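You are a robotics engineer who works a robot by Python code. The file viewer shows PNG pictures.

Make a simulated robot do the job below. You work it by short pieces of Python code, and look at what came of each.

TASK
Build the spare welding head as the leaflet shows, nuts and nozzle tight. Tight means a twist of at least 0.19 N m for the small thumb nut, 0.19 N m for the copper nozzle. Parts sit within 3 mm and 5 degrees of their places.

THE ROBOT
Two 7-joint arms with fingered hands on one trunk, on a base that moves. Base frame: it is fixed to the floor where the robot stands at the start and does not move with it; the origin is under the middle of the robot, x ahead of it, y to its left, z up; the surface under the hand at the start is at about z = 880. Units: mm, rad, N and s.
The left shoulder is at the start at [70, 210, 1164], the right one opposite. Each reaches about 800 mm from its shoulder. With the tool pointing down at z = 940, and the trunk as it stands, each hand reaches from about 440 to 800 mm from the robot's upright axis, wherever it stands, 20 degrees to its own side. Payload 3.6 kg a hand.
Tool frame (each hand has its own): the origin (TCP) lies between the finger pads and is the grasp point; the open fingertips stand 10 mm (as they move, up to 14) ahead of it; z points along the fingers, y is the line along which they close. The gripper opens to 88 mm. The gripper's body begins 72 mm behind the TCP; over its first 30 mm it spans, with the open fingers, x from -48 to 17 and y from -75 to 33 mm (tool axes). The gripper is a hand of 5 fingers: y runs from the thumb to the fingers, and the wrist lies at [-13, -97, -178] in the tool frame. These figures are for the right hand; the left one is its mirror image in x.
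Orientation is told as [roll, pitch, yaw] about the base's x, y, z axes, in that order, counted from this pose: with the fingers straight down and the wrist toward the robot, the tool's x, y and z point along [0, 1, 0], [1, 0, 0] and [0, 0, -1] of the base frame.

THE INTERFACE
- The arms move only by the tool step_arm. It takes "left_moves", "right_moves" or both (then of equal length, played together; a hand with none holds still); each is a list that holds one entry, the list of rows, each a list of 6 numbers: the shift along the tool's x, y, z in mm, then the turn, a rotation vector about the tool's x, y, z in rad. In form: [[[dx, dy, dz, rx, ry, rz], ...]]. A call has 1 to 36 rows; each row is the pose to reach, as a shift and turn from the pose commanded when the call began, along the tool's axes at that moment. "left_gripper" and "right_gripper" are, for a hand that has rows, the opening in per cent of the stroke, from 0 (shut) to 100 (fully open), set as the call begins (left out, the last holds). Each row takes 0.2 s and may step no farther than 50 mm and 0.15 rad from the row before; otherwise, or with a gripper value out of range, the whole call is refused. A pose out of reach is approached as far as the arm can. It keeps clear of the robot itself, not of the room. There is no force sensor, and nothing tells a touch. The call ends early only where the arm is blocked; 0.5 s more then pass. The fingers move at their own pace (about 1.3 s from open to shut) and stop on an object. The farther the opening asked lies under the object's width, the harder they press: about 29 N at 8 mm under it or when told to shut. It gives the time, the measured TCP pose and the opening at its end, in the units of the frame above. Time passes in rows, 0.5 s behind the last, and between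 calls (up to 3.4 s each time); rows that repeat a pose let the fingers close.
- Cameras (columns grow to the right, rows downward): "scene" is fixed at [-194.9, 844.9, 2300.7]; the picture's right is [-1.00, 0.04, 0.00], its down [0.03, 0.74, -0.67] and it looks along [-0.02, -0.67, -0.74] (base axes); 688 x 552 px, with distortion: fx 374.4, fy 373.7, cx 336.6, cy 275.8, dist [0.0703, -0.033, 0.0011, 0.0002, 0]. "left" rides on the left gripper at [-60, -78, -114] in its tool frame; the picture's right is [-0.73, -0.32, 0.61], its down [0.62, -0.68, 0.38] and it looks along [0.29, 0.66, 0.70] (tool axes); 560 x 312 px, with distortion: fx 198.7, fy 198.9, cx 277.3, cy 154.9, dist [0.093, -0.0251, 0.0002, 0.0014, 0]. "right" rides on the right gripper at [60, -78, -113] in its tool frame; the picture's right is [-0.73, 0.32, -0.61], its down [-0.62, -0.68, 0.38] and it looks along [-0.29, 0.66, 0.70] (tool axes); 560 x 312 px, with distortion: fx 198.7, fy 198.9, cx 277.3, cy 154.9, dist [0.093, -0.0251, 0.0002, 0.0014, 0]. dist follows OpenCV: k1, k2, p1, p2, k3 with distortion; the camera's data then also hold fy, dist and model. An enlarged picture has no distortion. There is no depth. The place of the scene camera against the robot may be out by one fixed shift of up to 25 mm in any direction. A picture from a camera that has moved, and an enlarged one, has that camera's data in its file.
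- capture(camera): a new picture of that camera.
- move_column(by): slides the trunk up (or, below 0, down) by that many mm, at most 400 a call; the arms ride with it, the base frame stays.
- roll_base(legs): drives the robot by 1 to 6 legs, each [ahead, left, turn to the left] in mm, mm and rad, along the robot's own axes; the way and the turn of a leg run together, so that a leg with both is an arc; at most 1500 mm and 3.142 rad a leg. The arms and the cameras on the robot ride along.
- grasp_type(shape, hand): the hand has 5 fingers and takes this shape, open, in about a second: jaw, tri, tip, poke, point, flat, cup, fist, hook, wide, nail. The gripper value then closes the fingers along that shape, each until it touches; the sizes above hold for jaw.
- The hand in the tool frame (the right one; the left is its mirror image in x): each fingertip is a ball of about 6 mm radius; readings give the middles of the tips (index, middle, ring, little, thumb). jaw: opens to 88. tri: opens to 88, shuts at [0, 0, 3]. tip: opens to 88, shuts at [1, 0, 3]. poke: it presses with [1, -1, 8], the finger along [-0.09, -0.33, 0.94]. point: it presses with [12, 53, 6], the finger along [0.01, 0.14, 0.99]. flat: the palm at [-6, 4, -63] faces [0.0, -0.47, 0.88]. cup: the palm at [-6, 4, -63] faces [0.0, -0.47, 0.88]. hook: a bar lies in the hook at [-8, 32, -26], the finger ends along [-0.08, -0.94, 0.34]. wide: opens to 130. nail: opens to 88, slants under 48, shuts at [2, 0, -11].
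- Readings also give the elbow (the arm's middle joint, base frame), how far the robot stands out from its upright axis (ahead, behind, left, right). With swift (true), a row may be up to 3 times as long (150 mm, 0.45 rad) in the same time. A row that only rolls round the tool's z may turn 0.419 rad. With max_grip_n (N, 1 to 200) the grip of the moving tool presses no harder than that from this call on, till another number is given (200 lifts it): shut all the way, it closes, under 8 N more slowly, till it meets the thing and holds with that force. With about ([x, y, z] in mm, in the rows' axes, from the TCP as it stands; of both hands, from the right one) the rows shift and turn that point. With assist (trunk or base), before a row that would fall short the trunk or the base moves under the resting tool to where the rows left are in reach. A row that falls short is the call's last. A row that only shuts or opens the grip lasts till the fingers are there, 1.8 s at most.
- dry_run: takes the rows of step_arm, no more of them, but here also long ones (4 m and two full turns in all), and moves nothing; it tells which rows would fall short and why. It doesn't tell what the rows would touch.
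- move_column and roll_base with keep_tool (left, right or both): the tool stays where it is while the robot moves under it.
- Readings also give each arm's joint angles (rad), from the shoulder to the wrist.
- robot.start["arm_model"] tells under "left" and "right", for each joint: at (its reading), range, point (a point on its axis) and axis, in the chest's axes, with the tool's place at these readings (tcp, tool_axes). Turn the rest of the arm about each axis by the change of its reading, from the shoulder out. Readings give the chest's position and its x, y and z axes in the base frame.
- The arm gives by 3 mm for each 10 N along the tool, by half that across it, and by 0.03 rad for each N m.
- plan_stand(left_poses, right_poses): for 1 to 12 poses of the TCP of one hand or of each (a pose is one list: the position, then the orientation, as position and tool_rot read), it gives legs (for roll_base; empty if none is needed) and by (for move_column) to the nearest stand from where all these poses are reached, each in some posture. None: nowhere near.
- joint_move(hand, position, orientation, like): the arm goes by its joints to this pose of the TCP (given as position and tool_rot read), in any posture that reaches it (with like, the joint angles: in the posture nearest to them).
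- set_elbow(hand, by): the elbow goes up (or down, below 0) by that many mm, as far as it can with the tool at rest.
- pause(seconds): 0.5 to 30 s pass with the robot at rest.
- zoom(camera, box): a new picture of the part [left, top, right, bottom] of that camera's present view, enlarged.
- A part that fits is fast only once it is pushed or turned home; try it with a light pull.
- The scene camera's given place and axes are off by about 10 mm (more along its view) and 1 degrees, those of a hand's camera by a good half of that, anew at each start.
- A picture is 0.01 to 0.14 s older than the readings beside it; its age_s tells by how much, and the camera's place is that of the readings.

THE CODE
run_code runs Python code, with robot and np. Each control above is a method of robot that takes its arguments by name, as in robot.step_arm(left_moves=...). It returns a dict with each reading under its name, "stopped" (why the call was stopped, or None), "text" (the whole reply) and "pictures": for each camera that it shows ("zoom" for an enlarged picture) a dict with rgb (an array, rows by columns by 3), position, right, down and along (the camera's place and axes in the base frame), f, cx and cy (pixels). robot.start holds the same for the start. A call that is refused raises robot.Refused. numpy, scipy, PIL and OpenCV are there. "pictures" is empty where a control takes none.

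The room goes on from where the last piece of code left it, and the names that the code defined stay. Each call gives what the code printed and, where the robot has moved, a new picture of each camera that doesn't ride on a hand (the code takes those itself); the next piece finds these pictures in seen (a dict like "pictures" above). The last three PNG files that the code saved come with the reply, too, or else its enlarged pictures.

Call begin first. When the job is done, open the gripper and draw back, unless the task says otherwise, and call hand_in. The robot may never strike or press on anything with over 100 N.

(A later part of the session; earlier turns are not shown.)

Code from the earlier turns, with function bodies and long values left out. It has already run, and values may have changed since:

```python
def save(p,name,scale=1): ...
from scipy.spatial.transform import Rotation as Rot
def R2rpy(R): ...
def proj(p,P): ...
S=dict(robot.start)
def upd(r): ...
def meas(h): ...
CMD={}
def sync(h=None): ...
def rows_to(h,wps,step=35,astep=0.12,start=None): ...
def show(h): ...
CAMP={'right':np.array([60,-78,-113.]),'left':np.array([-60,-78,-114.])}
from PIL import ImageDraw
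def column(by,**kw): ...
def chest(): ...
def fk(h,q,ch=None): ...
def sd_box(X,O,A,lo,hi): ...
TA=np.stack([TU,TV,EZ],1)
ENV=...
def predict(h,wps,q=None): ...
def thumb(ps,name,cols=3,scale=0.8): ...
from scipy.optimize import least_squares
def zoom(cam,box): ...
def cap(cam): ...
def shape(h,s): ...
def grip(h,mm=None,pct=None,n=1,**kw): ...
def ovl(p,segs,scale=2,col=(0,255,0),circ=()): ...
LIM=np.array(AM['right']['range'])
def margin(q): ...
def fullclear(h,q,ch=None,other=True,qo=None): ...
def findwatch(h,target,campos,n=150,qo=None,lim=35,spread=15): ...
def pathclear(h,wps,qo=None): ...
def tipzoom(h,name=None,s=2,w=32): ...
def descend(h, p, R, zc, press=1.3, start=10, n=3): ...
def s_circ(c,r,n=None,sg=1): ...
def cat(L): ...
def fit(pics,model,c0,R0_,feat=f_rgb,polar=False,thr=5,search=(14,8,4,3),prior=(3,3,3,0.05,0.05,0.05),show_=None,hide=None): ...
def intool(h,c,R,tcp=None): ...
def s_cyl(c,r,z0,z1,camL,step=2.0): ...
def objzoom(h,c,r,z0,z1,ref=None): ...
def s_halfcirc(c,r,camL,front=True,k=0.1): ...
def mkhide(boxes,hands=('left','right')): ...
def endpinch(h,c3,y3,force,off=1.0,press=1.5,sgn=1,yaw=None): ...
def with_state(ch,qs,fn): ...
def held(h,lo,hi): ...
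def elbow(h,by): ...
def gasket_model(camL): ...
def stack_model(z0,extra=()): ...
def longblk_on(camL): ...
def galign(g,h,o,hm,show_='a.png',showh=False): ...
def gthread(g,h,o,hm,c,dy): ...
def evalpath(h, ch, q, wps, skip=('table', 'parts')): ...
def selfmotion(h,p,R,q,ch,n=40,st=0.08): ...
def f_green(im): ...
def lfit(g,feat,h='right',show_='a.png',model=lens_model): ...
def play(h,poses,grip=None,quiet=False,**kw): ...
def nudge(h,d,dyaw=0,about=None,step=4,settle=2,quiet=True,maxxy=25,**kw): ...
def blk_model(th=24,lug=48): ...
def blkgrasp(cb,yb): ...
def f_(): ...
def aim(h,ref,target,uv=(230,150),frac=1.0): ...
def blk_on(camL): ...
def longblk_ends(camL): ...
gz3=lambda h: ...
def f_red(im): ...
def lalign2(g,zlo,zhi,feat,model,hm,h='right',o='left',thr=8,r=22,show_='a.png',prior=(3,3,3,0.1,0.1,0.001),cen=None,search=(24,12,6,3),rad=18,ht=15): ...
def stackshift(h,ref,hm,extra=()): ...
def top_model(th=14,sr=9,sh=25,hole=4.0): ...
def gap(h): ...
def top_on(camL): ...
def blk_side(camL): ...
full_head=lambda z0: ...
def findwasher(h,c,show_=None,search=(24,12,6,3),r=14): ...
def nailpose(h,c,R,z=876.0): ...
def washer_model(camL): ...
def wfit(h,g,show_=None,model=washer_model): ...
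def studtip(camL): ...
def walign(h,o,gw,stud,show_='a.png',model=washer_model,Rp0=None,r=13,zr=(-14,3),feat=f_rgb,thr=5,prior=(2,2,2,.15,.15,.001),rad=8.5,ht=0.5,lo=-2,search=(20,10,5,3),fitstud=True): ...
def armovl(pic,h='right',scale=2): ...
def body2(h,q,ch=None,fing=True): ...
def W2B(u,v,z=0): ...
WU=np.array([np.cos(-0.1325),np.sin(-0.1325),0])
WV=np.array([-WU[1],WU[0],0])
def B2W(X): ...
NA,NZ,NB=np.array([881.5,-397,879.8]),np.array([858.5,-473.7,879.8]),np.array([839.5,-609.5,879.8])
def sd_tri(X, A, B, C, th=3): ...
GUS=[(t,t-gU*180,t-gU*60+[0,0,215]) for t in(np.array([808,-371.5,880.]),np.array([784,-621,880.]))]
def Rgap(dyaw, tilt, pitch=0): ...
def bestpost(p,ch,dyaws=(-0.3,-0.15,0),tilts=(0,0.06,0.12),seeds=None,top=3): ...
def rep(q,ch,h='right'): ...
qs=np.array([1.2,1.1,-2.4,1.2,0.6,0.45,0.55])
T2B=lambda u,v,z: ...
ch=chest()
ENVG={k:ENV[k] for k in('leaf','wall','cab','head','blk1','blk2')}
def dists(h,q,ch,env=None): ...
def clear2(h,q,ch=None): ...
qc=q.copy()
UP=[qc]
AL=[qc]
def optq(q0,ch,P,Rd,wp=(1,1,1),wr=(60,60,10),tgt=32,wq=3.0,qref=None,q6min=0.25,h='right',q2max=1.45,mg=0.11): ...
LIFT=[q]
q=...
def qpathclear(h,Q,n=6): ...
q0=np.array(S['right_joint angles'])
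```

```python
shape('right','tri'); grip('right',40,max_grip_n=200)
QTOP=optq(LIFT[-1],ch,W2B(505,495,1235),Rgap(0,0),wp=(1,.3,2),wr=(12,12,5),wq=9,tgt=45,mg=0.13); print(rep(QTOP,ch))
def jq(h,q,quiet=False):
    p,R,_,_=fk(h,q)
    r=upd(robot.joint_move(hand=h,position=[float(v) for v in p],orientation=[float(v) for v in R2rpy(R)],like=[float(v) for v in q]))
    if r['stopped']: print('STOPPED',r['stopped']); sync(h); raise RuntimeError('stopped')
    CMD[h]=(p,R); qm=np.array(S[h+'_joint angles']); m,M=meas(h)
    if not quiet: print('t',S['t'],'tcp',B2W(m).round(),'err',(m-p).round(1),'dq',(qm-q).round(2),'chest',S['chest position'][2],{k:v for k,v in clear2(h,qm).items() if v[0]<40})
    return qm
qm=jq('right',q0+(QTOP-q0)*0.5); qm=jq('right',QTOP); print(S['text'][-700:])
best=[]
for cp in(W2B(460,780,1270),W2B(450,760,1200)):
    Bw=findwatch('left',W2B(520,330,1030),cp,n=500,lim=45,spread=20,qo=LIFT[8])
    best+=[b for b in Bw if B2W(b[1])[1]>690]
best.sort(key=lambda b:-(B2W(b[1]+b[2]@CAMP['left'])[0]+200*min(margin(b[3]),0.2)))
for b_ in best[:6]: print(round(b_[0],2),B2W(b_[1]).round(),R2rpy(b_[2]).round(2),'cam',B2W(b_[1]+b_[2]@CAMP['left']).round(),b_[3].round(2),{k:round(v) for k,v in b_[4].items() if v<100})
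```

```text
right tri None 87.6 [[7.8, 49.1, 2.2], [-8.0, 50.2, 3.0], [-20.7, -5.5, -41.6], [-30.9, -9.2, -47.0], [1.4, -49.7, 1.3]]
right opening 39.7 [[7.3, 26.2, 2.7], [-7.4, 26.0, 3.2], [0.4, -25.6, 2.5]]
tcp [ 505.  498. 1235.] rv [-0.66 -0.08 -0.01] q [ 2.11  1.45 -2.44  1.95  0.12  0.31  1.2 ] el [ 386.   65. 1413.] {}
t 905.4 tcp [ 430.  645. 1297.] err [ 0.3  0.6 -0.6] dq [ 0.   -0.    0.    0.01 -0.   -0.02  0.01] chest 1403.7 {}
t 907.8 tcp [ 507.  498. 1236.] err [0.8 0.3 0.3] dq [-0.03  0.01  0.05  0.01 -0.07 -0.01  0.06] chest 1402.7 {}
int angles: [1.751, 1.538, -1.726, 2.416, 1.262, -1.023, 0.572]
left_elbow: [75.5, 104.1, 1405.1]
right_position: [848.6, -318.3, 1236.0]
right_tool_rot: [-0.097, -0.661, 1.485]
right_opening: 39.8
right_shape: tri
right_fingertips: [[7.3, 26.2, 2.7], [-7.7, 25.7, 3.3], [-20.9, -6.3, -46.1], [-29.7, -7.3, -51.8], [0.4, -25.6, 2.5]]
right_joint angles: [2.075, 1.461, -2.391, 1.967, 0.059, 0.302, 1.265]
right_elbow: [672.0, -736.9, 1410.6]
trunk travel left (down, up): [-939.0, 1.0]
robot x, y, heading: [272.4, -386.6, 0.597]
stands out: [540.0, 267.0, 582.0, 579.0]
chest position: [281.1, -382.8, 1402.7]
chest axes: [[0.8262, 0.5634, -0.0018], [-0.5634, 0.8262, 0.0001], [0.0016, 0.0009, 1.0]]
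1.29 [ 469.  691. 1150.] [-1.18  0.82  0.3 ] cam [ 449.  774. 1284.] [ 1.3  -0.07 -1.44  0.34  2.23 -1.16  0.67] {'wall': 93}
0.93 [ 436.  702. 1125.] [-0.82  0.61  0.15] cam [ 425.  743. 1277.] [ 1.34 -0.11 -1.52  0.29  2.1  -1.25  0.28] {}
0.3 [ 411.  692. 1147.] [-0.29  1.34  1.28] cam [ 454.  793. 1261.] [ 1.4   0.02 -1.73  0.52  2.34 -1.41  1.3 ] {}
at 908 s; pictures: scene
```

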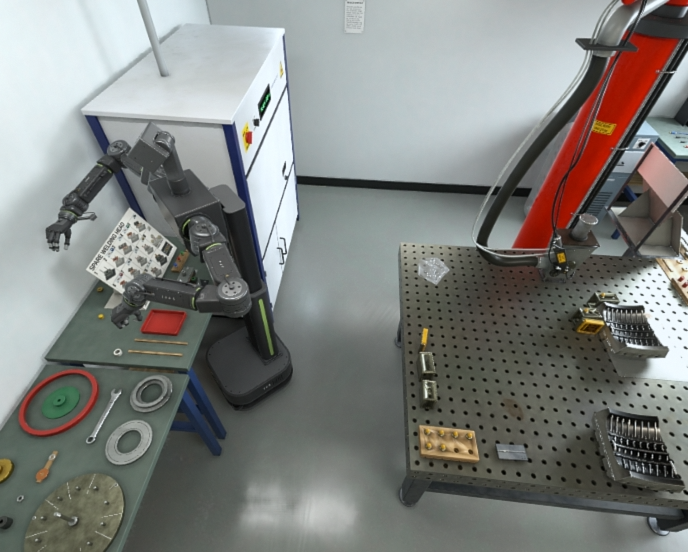

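```python
ql0=np.array(S['left_joint angles']); ql1=best[0][3]
for t in np.linspace(0,1,6): qq=ql0+(ql1-ql0)*t; print(B2W(fk('left',qq)[0]).round(),{k:round(v) for k,v in fullclear('left',qq).items() if v<120})
jq('left',ql0+(ql1-ql0)*0.5,quiet=True); jq('left',ql1,quiet=True); show('left')
rl=cap('left'); save(rl,'a.png',2); print(B2W(rl['position']))
rr=cap('right'); save(rr,'b.png',2)
```

```text
[  74.  822. 1231.] {}
[ 148.  867. 1218.] {}
[ 238.  872. 1204.] {}
[ 331.  840. 1188.] {}
[ 412.  776. 1169.] {}
[ 469.  691. 1150.] {'wall': 93}
left t 911.9 pos [ 839.4 -123.8 1148.5] rpy [-1.176  0.821  0.295] open 19.7 err [ 2.6 -1.3 -1.2] [ 0.001  0.003 -0.002]
[ 453.67   773.792 1283.489]
at 912 s; pictures: scene, a.png, b.png
```

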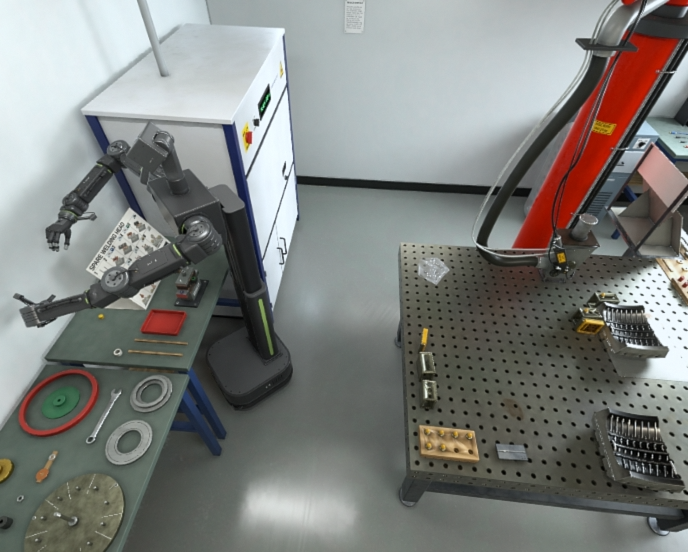

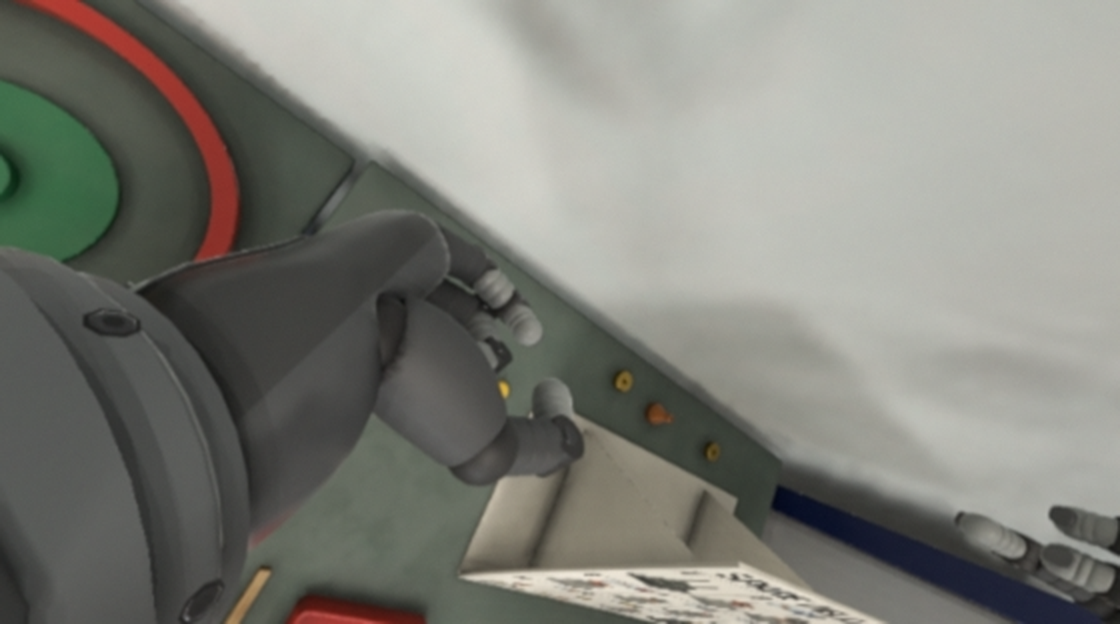

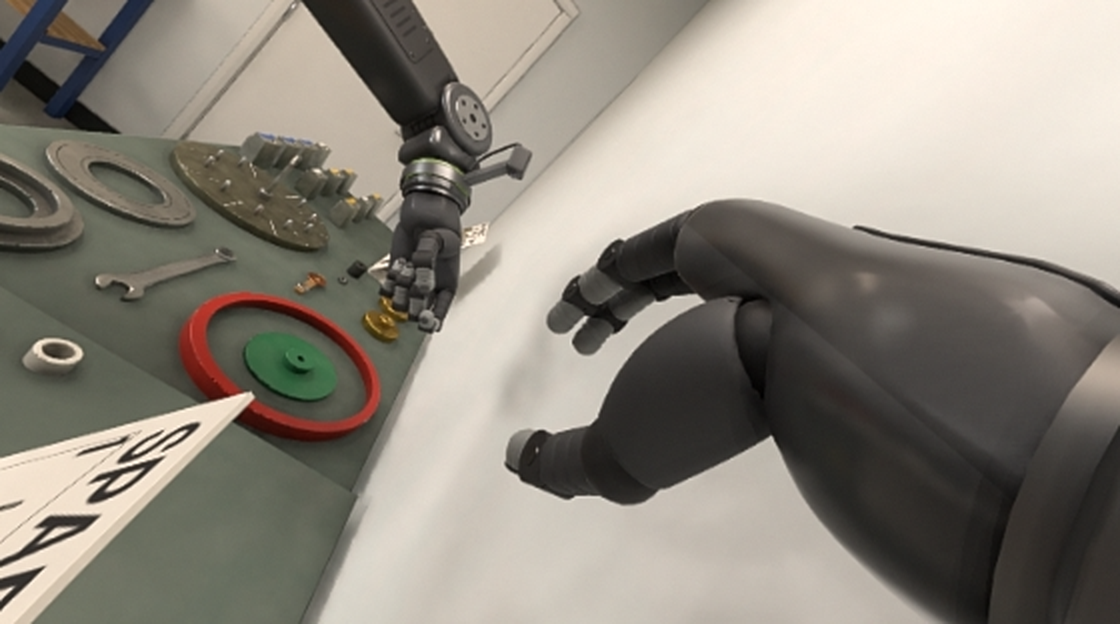

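```python
w=aim('left',rl,W2B(520,330,1030),(400,190)); print(B2W(w[0]).round(),pathclear('left',[w]),predict('left',[w])['q'])
O,A,lo,hi=ENV['leaf']
def envovl(pic,name,scale=2):
    segs=[]
    cs=[O+A@np.array([a,b,c]) for c in(lo[2],hi[2]) for a,b in((lo[0],lo[1]),(hi[0],lo[1]),(hi[0],hi[1]),(lo[0],hi[1]))]
    L=[(cs[i],cs[(i+1)%4]) for i in range(4)]+[(cs[4+i],cs[4+(i+1)%4]) for i in range(4)]
    for g_ in GUS: L+=[(g_[0],g_[1]),(g_[0],g_[2])]
    L+=[(W2B(592,0,880),W2B(592,790,880)),(W2B(604,0,880),W2B(604,790,880))]
    im=ovl(pic,[],scale); d=ImageDraw.Draw(im)
    for a,b in L:
        X=a+(b-a)*np.linspace(0,1,int(np.linalg.norm(b-a)/6))[:,None]; X=X[((X-pic['position'])@pic['along'])>0.45*np.linalg.norm(X-pic['position'],axis=1)]
        if len(X):
            for u,v in (proj(pic,X)+0.5)*scale-0.5: d.ellipse([u-1,v-1,u+1,v+1],fill=(255,0,255))
    im.save(name)
z=zoom('left',[220,150,480,296]); envovl(z,'a.png')
z=zoom('right',[0,170,250,310]); envovl(z,'b.png')
z=objzoom('left',(NA+NZ)/2,55,880,915,rl); save(z,'c.png',2)
```

```text
[ 441.  693. 1148.] ({'table': 206, 'cab': 556, 'wall': 107, 'leaf': 145, 'head': 402, 'tray': 260, 'parts': 506, 'studL': 336, 'studR': 388, 'blk1': 365, 'gusL': 251, 'gusR': 495, 'blk2': 344, 'lug': 379, 'stub': 349, 'cap': 212, 'arm': 155, 'torso': 143, 'headcam': 218}, np.float64(12.1)) [ 1.33 -0.17 -1.32  0.11  2.06 -1.41  0.54]
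at 912 s; pictures: a.png, b.png, c.png
```

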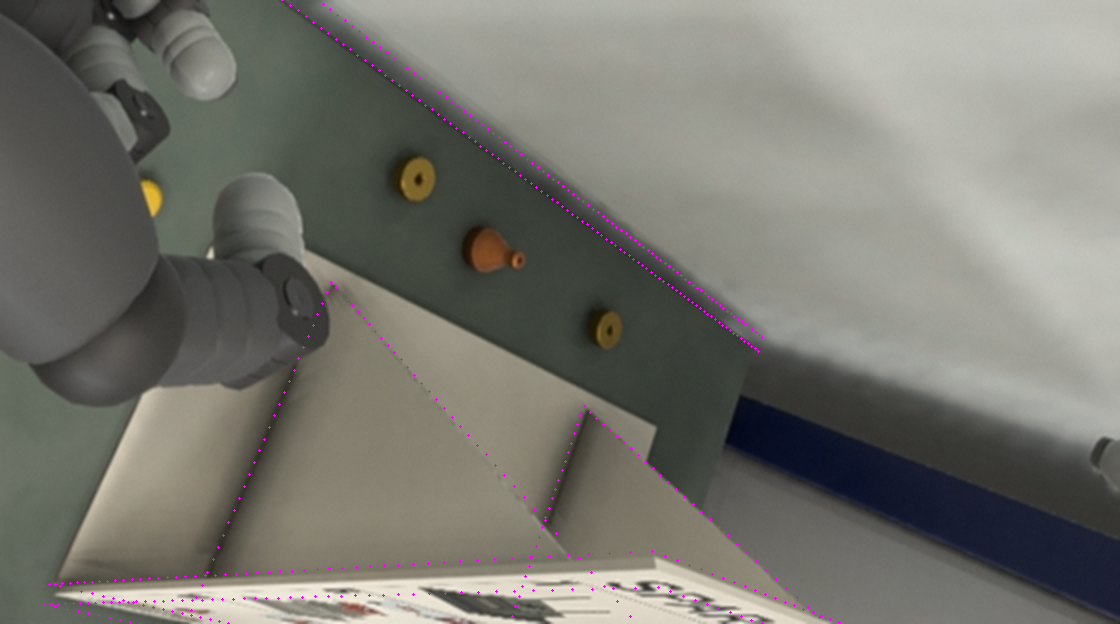

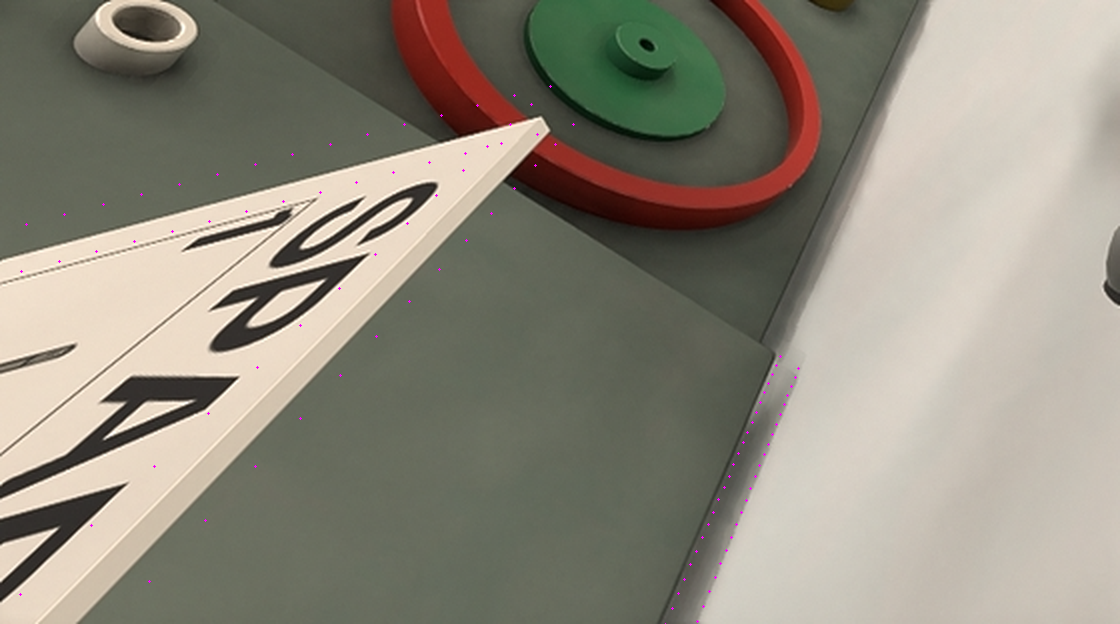

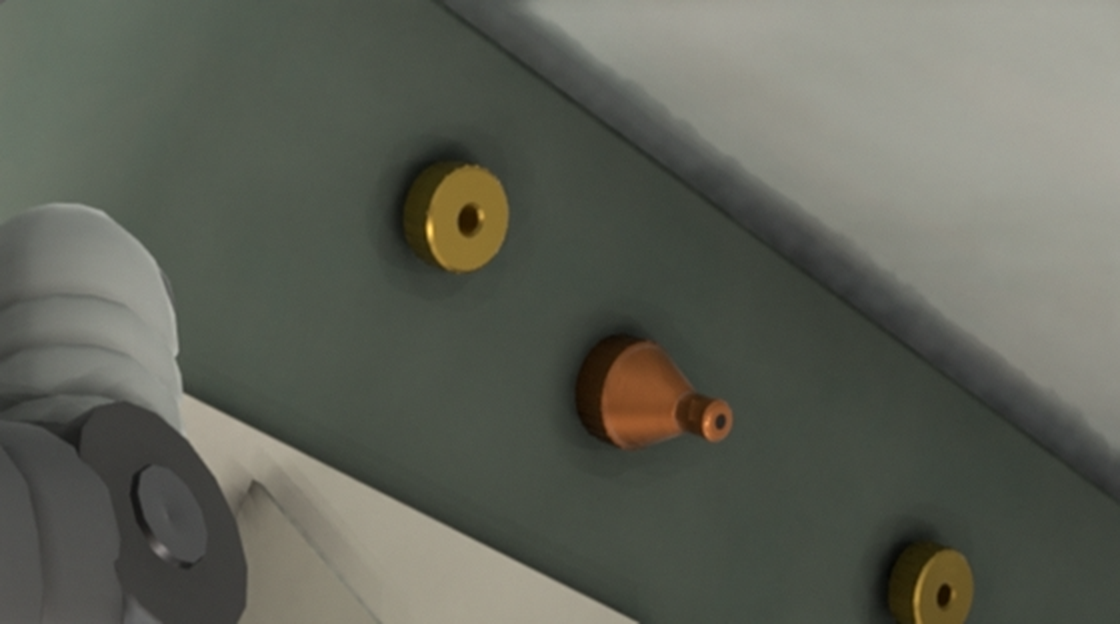

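```python
def f_yel(im):
    im=im.astype(float); return (150*(0.5*(im[...,0]+im[...,1])-im[...,2])/(im.sum(2)/3+15)).clip(0,110)[...,None]
def nut_model(r=13,hh=12,ri=3.2):
    def m(camL):
        L=[s_halfcirc([0,0,hh-0.4],r,camL,False),s_halfcirc([0,0,0.4],r,camL,True),s_circ([0,0,hh],ri,20)]
        if np.linalg.norm(camL[:2])>r*1.5: L.append(s_cyl((0,0),r,0,hh,camL,1.2))
        return cat(L)
    return m
z=objzoom('left',NA,20,880,895,rl)
for r_ in(12,13):
  for hh in(9,10,11,12,14):
    c,Rp,info=fit([z],nut_model(r_,hh),NA,np.eye(3),f_yel,False,6,search=(24,12,6,3),prior=(4,4,.2,.001,.001,.001),show_='a.png' if (r_,hh)==(13,11) else None); print(r_,hh,B2W(c).round(1),info)
for q in LIFT[::-1][:7]: qm=jq('right',q)
save(zoom('left',[280,150,560,308]),'b.png',2); save(cap('right'),'c.png',2)
```

```text
12 9 [549.8 420.6 879.8] [(71, 30)]
12 10 [549.3 421.3 879.8] [(73, 36)]
12 11 [549.2 421.4 879.8] [(73, 45)]
12 12 [549.  421.7 879.8] [(74, 49)]
12 14 [548.5 423.8 879.8] [(77, 29)]
13 9 [549.3 420.3 879.8] [(75, 69)]
13 10 [549.  421.  879.8] [(76, 53)]
13 11 [548.8 422.  879.8] [(78, 46)]
13 12 [548.5 423.  879.8] [(81, 47)]
13 14 [548.  424.9 879.8] [(63, 45)]
t 912.9 tcp [ 538.  486. 1210.] err [ 0.6 -0.7  1.1] dq [-0.08  0.01  0.09  0.01 -0.08 -0.01  0.08] chest 1403.1 {'wall': (27.2, 'fing')}
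t 913.8 tcp [ 539.  482. 1185.] err [ 1.3 -1.9  0.8] dq [-0.08  0.02  0.1   0.   -0.09 -0.    0.08] chest 1403.1 {'wall': (25.8, 'fing')}
t 914.8 tcp [ 541.  483. 1159.] err [ 0.4 -0.3  0.2] dq [-0.07  0.02  0.08  0.01 -0.1  -0.01  0.09] chest 1403.1 {'wall': (27.3, 'fing')}
t 915.8 tcp [ 560.  486. 1134.] err [-0.5 -0.8 -0. ] dq [-0.07  0.02  0.09  0.01 -0.11 -0.01  0.08] chest 1403.1 {'leaf': (27.4, 'cam'), 'wall': (22.3, 'wrist')}
t 916.9 tcp [ 568.  482. 1109.] err [ 0.6 -2.5  0.3] dq [-0.04  0.02  0.06  0.01 -0.1  -0.01  0.08] chest 1403.5 {'leaf': (28.2, 'cam'), 'wall': (20.3, 'wrist')}
t 917.7 tcp [ 566.  482. 1084.] err [-0.9  1.2  0.1] dq [-0.01  0.01  0.03  0.01 -0.07 -0.01  0.06] chest 1402.1 {'leaf': (28.0, 'cam'), 'wall': (22.1, 'wrist')}
t 919.4 tcp [ 559.  481. 1057.] err [ 0.6 -0.3 -0.5] dq [-0.01  0.01  0.03  0.01 -0.06 -0.01  0.06] chest 1402.1 {'leaf': (28.4, 'cam'), 'wall': (22.6, 'wrist')}
at 919 s; pictures: scene, a.png, b.png, c.png
```

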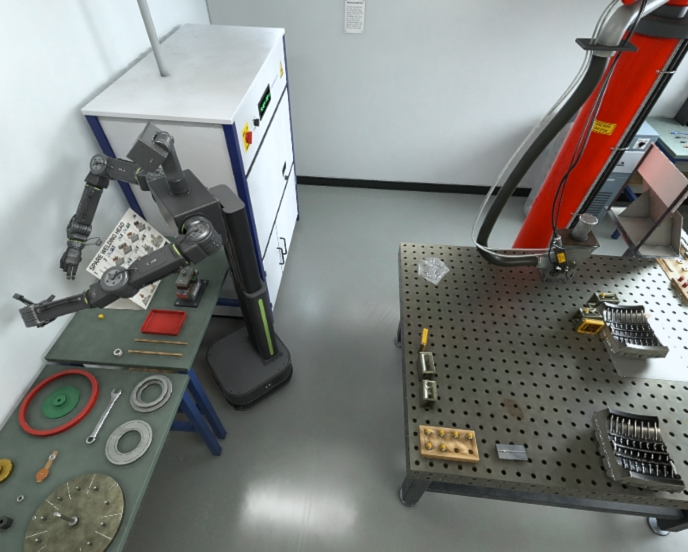

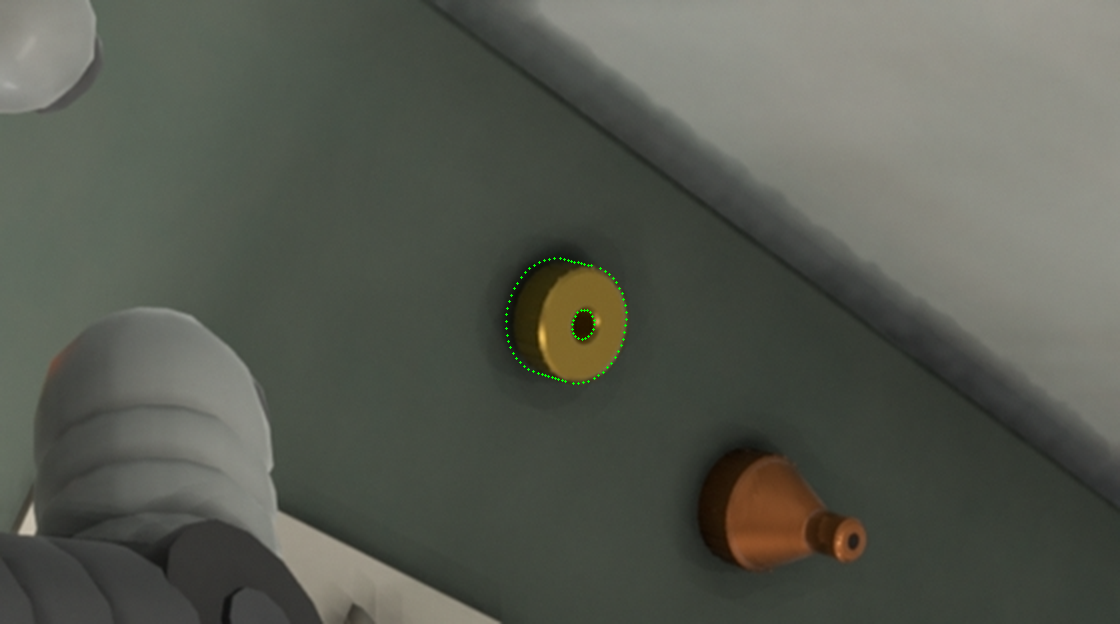

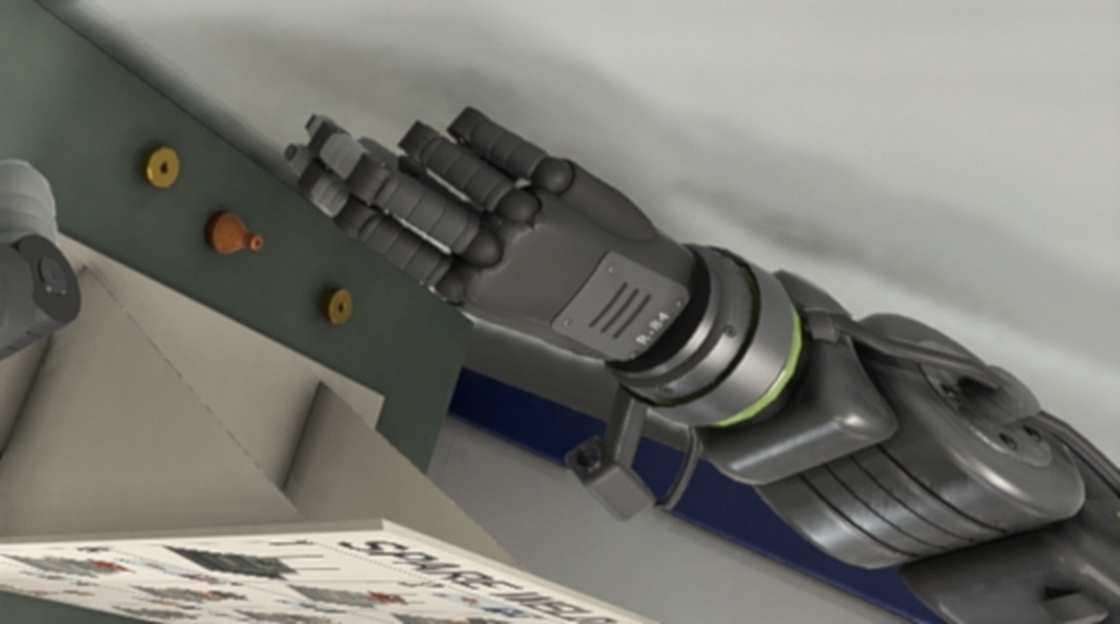

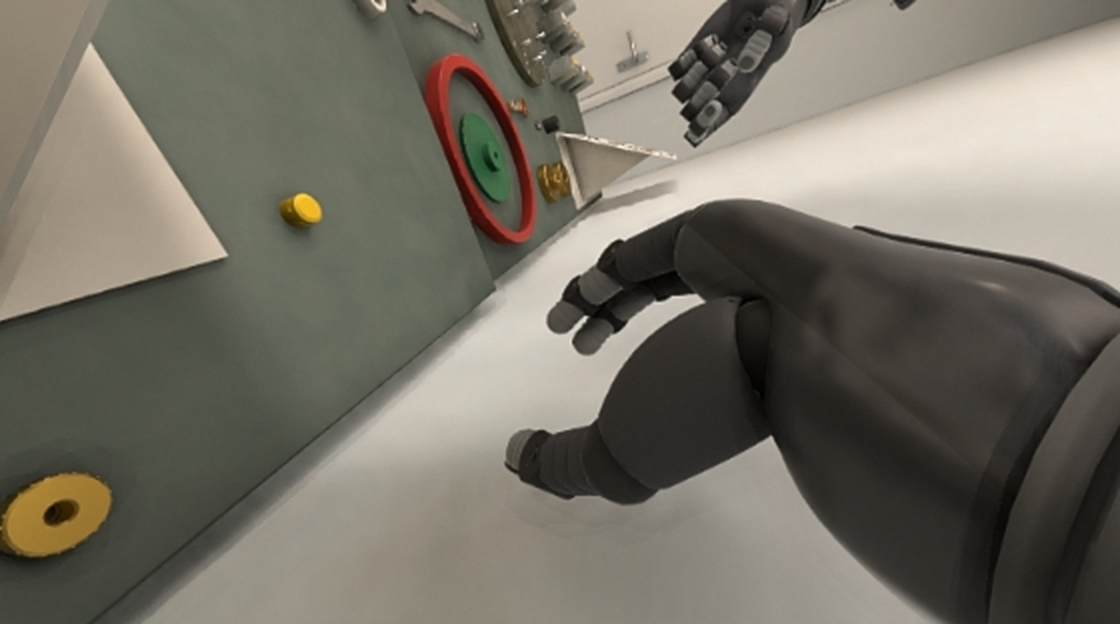

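```python
CH0=ch
def jq(h,q,quiet=False,ch=None):
    p,R,_,_=fk(h,q,ch or CH0)
    r=upd(robot.joint_move(hand=h,position=[float(v) for v in p],orientation=[float(v) for v in R2rpy(R)],like=[float(v) for v in q]))
    if r['stopped']: print('STOPPED',r['stopped']); sync(h); raise RuntimeError('stopped')
    CMD[h]=(p,R); qm=np.array(S[h+'_joint angles']); m,M=meas(h); c=clear2(h,qm)
    if not quiet: print('t',S['t'],'tcp',B2W(m).round(),'err',(m-p).round(1),'dq %.2f'%np.abs(qm-q).max(),'open',S[h+'_opening'],{k:v for k,v in c.items() if v[0]<35})
    assert np.linalg.norm(m-p)<6 and min(v[0] for v in c.values())>6,'check'
    return qm
for q in LIFT[::-1][7:]: qm=jq('right',q)
qA=optq(LIFT[0],CH0,NA+[0,0,40],Rgap(0,0),wp=(8,8,8),wr=(300,25,6),wq=2); print(rep(qA,CH0),qpathclear('right',[LIFT[0],qA]))
jq('right',qA)
rr=cap('right'); rl=cap('left')
a=objzoom('right',NA,22,880,895,rr); b=objzoom('left',NA,20,880,895,rl)
for r_,hh in[(12.6,9),(12.6,10),(12.6,11),(12.6,12),(13,10),(13,11),(12.2,11)]:
    c,Rp,info=fit([a],nut_model(r_,hh),NA,np.eye(3),f_yel,False,6,search=(24,12,6,3),prior=(4,4,.2,.001,.001,.001),hide=mkhide([],('right',)),show_='a.png' if (r_,hh)==(12.6,11) else None); print(r_,hh,B2W(c).round(1),info)
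save(zoom('left',[240,130,560,310]),'b.png',2); save(a,'c.png',2)
```

```text
t 921.1 tcp [ 548.  482. 1037.] err [0.8 0.4 1.8] dq 0.06 open 39.8 {'leaf': (23.8, 'cam'), 'wall': (27.7, 'wrist')}
t 922.1 tcp [ 540.  481. 1010.] err [ 0.2 -0.2 -0.1] dq 0.06 open 39.8 {'leaf': (24.5, 'cam'), 'wall': (27.5, 'wrist')}
t 923.0 tcp [535. 482. 986.] err [1.3 1.  1.3] dq 0.05 open 39.8 {'leaf': (24.8, 'cam'), 'wall': (28.9, 'wrist')}
t 924.0 tcp [527. 482. 961.] err [0.2 1.8 0.8] dq 0.04 open 39.8 {'leaf': (27.6, 'cam'), 'wall': (29.9, 'wrist')}
t 924.9 tcp [537. 462. 935.] err [ 0.4  1.6 -0. ] dq 0.05 open 39.8 {'wall': (25.4, 'wrist')}
tcp [550. 425. 920.] rv [ 0.   -0.2  -0.13] q [ 1.38  0.92 -2.46  1.32  0.53  0.24  0.61] el [ 440.  206. 1344.] {'leaf': (35.5, 'fore'), 'wall': (20.0, 'fing')} {'leaf': (39.2, 'fore'), 'wall': (15.8, 'wrist'), 'gL': (54.8, 'cam')}
t 925.9 tcp [550. 425. 920.] err [ 0.3 -0.1 -0.3] dq 0.06 open 39.8 {'wall': (21.3, 'wrist')}
12.6 9 [549.3 425.3 879.9] [(68, 33)]
12.6 10 [549.  425.2 879.8] [(69, 40)]
12.6 11 [549.  425.1 879.8] [(69, 46)]
12.6 12 [548.4 424.3 879.7] [(70, 31)]
13 10 [549.1 425.6 879.7] [(71, 51)]
13 11 [548.5 424.9 879.7] [(74, 38)]
12.2 11 [548.6 425.  879.8] [(71, 42)]
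at 926 s; pictures: scene, a.png, b.png, c.png
```

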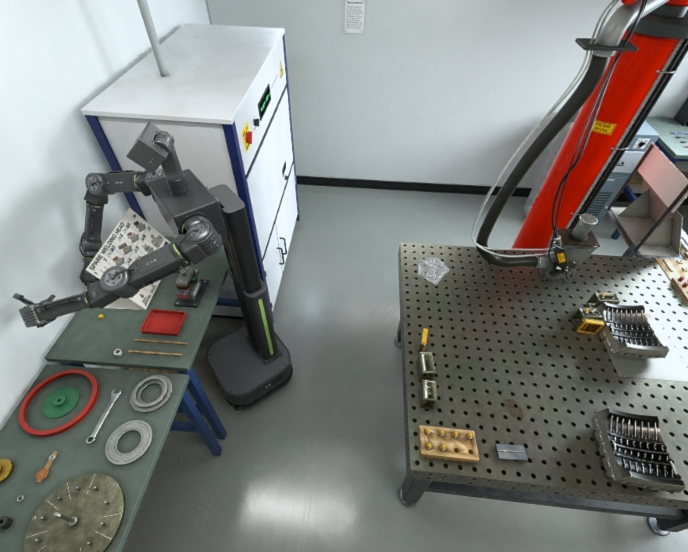

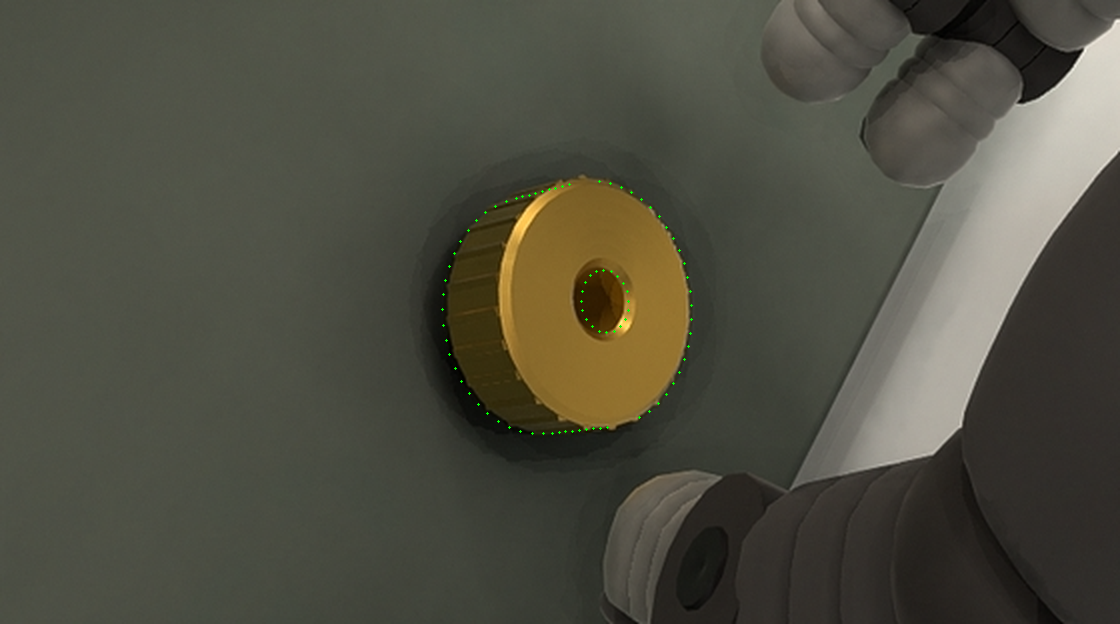

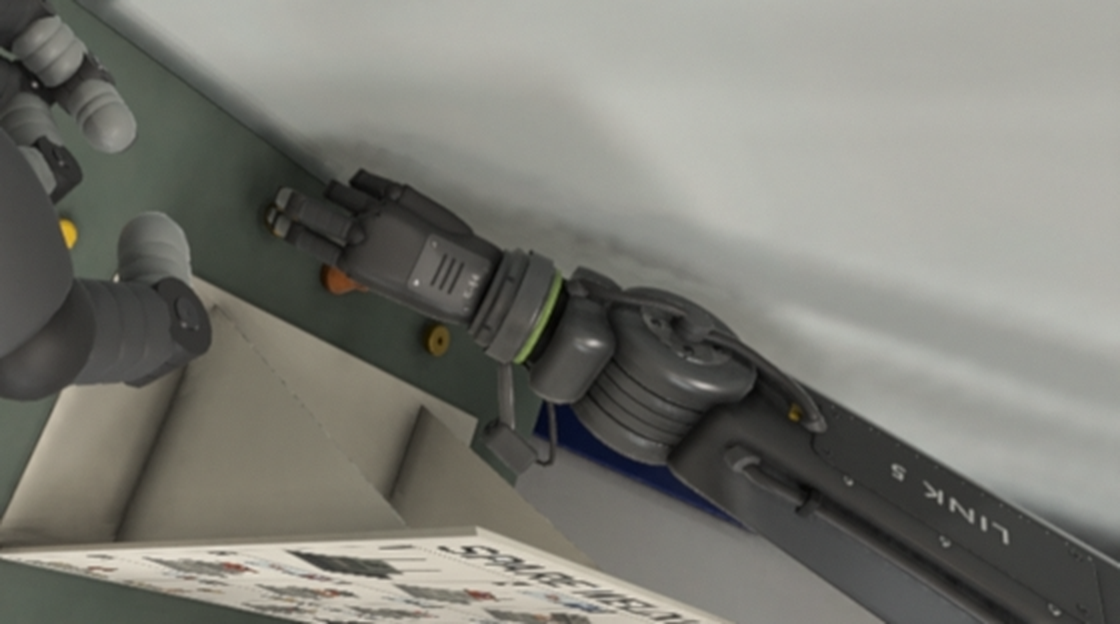

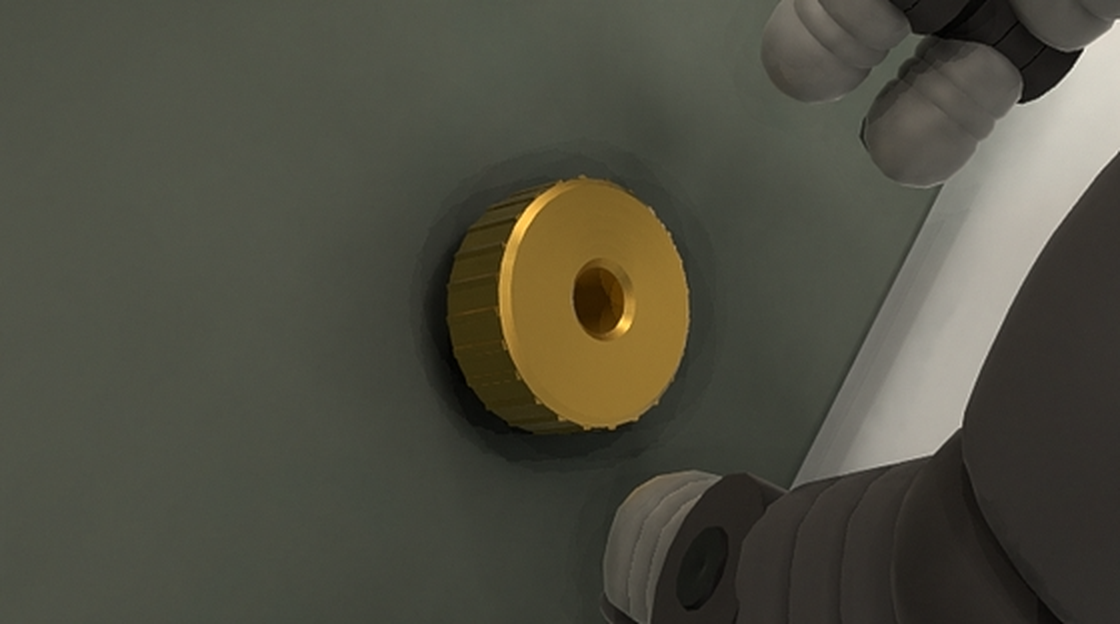

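```python
NM=nut_model(12.8,10.3,3.6)
cA=W2B(549.1,425.4,879.8)
def gapgrasp(c,R,q0,z=889.0):
    p=np.array(c,float)-R@np.array([0,0,3.0]); p[2]=z; return p
RA=Rgap(-0.05,0.09); pA=gapgrasp(cA,RA,None)
q1=optq(qA,CH0,pA+[0,0,16],RA,wp=(20,20,20),wr=(2000,2000,2000),wq=1); print(rep(q1,CH0))
q2=optq(q1,CH0,pA,RA,wp=(20,20,20),wr=(2000,2000,2000),wq=1); print(rep(q2,CH0))
jq('right',q1); CMD['right']=(pA+[0,0,16],RA)
z=objzoom('right',cA,22,880,895)
c,Rp,info=fit([z],NM,cA,np.eye(3),f_yel,False,6,search=(16,8,4,3),prior=(4,4,.2,.001,.001,.001),hide=mkhide([],('right',))); print(B2W(c).round(1),info)
cA=(cA+c)/2; cA[2]=879.8; pA=gapgrasp(cA,RA,None)
descend('right',pA,RA,889.2,press=0.6,start=9,n=2); print(S['right_joint angles'],{k:v for k,v in clear2('right',S['right_joint angles']).items() if v[0]<40})
save(tipzoom('right',w=28),'a.png',2)
```

```text
tcp [549. 425. 905.] rv [ 0.   -0.09  0.05] q [ 1.34  0.88 -2.46  1.25  0.68  0.25  0.69] el [ 438.  215. 1333.] {'leaf': (31.6, 'fore'), 'wall': (11.7, 'fing')}
tcp [549. 425. 889.] rv [ 0.   -0.09  0.05] q [ 1.28  0.84 -2.46  1.19  0.76  0.28  0.63] el [ 436.  225. 1320.] {'leaf': (26.6, 'fore'), 'wall': (11.7, 'fing')}
t 926.9 tcp [549. 426. 905.] err [0.7 0.4 0.1] dq 0.11 open 39.8 {'leaf': (31.6, 'fore'), 'wall': (13.3, 'fing')}
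[548.4 424.6 879.8] [(61, 48)]
descend: bias [1.8 0.5 0.4] now [ 879.3 -395.4  890.3] cmd [ 880.4 -396.6  888.6]
[1.251, 0.894, -2.349, 1.236, 0.579, 0.225, 0.731] {'leaf': (25.3, 'fore'), 'wall': (14.3, 'fing')}
at 930 s; pictures: scene, a.png
```

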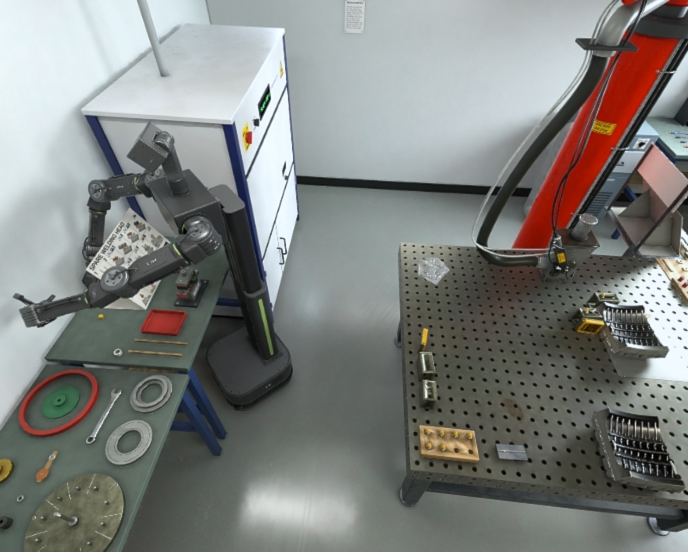

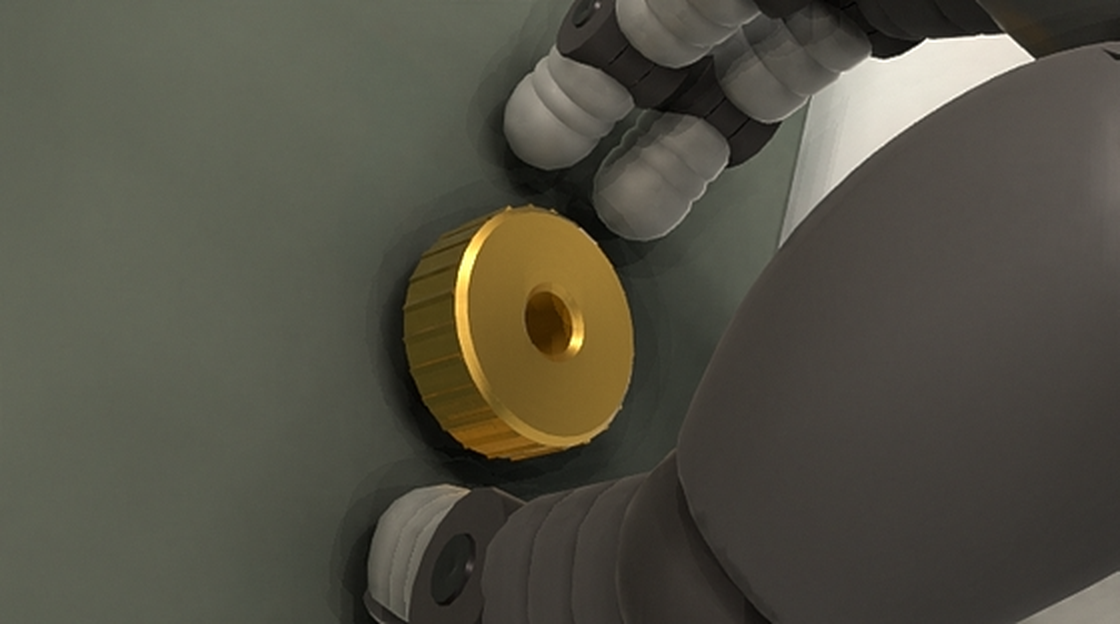

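```python
def nfit(h,g,show_=None,model=None,feat=f_yel):
    z=tipzoom(h,w=28); t,R=z['tcp']
    c,Rp,info=fit([z],model or NM,t+R@g[0],R@g[1],feat,False,6,search=(16,8,4,3),prior=(2,2,1.5,.1,.1,.001),show_=show_,hide=mkhide([],(h,)))
    a,b=intool(h,c,Rp,z['tcp']); print('t',S['t'],'in hand',a.round(2),'tilt',Rp[:2,2].round(3),info,'gap',gap(h),'tipz',np.array(S[h+'_fingertips'])[[0,1,4],2]); return (a,b),z
grip('right',pct=0,n=4,max_grip_n=10)
g,z0_=nfit('right',intool('right',cA,np.eye(3)))
nudge('right',[0,0,7],step=1.5); g,z1_=nfit('right',g); zs=[z0_,z1_]
for i in range(4):
    p0,R0=CMD['right']; sg=1 if i%2==0 else -1
    ps=rows_to('right',[(p0+sg*(WV*24-WU*8),R0)],step=2.5); play('right',ps,quiet=True); g,z_=nfit('right',g); zs.append(z_)
thumb(zs,'a.png',3,0.9); print(S['right_joint angles'],{k:v for k,v in clear2('right',S['right_joint angles']).items() if v[0]<40})
```

```text
right opening 17.0 [[7.5, 13.6, 4.4], [-7.3, 13.8, 2.6], [-0.7, -16.3, 2.9]]
t 932.1 in hand [-1.26 -0.03 10.7 ] tilt [-0.062  0.035] [(29, 20)] gap 30.0 tipz [4.4 2.6 2.9]
t 933.7 in hand [-1.95  2.   10.71] tilt [-0.034  0.042] [(23, 20)] gap 30.0 tipz [4.4 2.6 2.9]
t 936.3 in hand [-0.58 -0.07 11.9 ] tilt [-0.1   0.04] [(27, 20)] gap 30.1 tipz [4.3 3.4 2.9]
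t 939.0 in hand [-1.63 -1.07 12.26] tilt [-0.081  0.022] [(27, 24)] gap 30.1 tipz [4.3 3.4 2.9]
t 941.5 in hand [-0.2  -1.75 13.92] tilt [-0.122 -0.003] [(27, 24)] gap 29.4 tipz [4.3 3.4 3.6]
t 944.1 in hand [-2.44 -1.69 12.79] tilt [-0.089 -0.004] [(28, 24)] gap 29.4 tipz [4.3 3.4 3.6]
[1.272, 0.911, -2.354, 1.271, 0.559, 0.206, 0.745] {'leaf': (25.4, 'fore'), 'wall': (17.1, 'fing')}
at 944 s; pictures: scene, a.png
```

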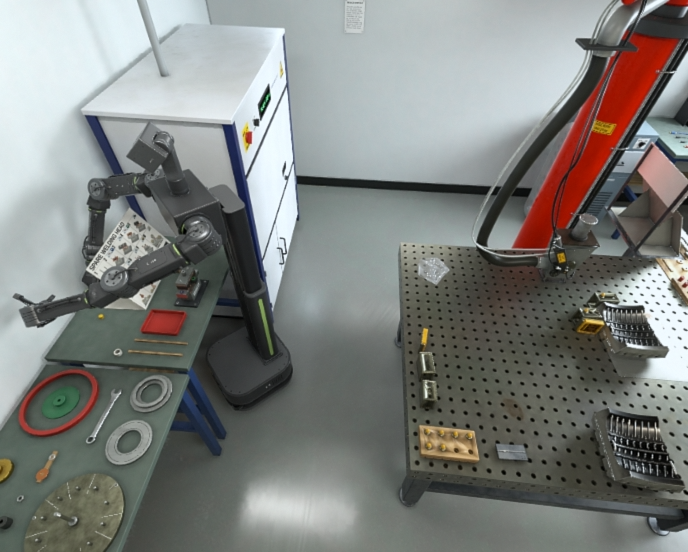

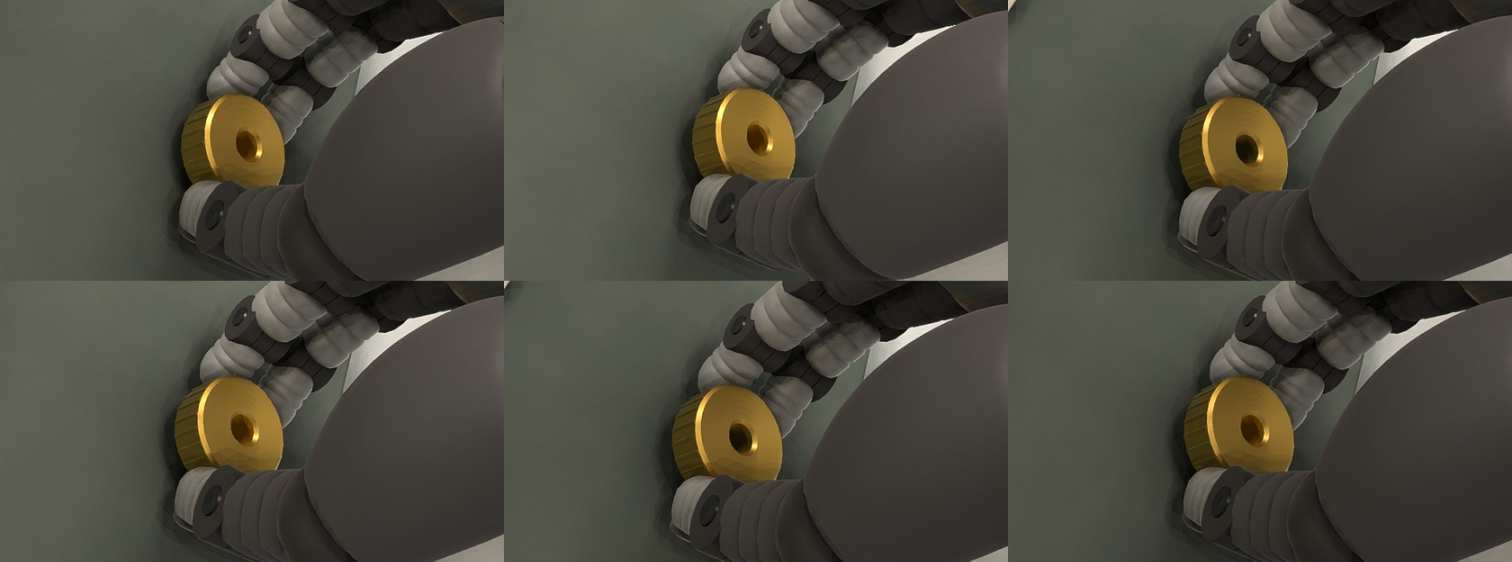

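```python
def lowplan(q,v0,v1,z,R,u=535,dv=55,wr=(400,120,12)):
    Q=[]; n=max(1,int(np.ceil(abs(v1-v0)/dv)))
    for v in np.linspace(v0,v1,n+1)[1:]:
        q=optq(q,CH0,W2B(u,v,z),R,wp=(.3,3,10),wr=wr,wq=3,mg=0.14); Q.append(q)
    return Q
qn=np.array(S['right_joint angles']); Q=lowplan(qn,425,700,900,RA)
for q in Q: print(rep(q,CH0))
print(qpathclear('right',[qn]+Q))
BOXT=[255,128,365,189.3]
zs=[zoom('right',BOXT)]
for q in Q:
    jq('right',q); zs.append(zoom('right',BOXT)); assert gap('right')>26
thumb(zs,'a.png',3,0.9); save(cap('right'),'b.png',2)
```

```text
tcp [534. 480. 900.] rv [0.13 0.01 1.34] q [ 1.32  0.75 -2.43  1.19  0.51  0.24  0.87] el [ 438.  255. 1323.] {'leaf': (28.1, 'fore'), 'wall': (25.5, 'wrist'), 'gL': (28.5, 'cam')}
tcp [547. 535. 900.] rv [0.13 0.   1.37] q [ 1.29  0.59 -2.42  1.01  0.38  0.26  1.12] el [ 430.  301. 1310.] {'leaf': (31.6, 'fore'), 'wall': (15.8, 'wrist'), 'gL': (14.7, 'cam')}
tcp [536. 590. 900.] rv [0.13 0.01 1.36] q [ 1.27  0.44 -2.43  0.88  0.28  0.27  1.32] el [ 415.  344. 1299.] {'leaf': (21.8, 'fore'), 'wall': (24.7, 'wrist')}
tcp [534. 644. 900.] rv [0.13 0.01 1.36] q [ 1.2   0.25 -2.43  0.57  0.14  0.39  1.55] el [ 383.  389. 1273.] {'leaf': (6.0, 'fore'), 'wall': (26.6, 'wrist')}
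tcp [512. 689. 901.] rv [0.09 0.01 1.48] q [ 1.17  0.15 -2.39  0.5   0.01  0.32  1.81] el [ 362.  413. 1263.] {'leaf': (-16.9, 'fore')}
{'leaf': (-15.6, 'fore'), 'wall': (12.6, 'wrist'), 'gL': (13.9, 'cam')}
t 946.3 tcp [534. 480. 900.] err [0.5 0.3 0.3] dq 1.17 open 15.8 {'leaf': (-37.6, 'fore'), 'wall': (22.7, 'fing'), 'gL': (-24.7, 'wrist')}
Traceback (most recent call last):
  File "code216", line 12, in <module>
    jq('right',q); zs.append(zoom('right',BOXT)); assert gap('right')>26
    ~~^^^^^^^^^^^
  File "code213", line 8, in jq
    assert np.linalg.norm(m-p)<6 and min(v[0] for v in c.values())>6,'check'
           ^^^^^^^^^^^^^^^^^^^^^^^^^^^^^^^^^^^^^^^^^^^^^^^^^^^^^^^^^
AssertionError: check
at 946 s; pictures: scene, 1768_zoom.png
```

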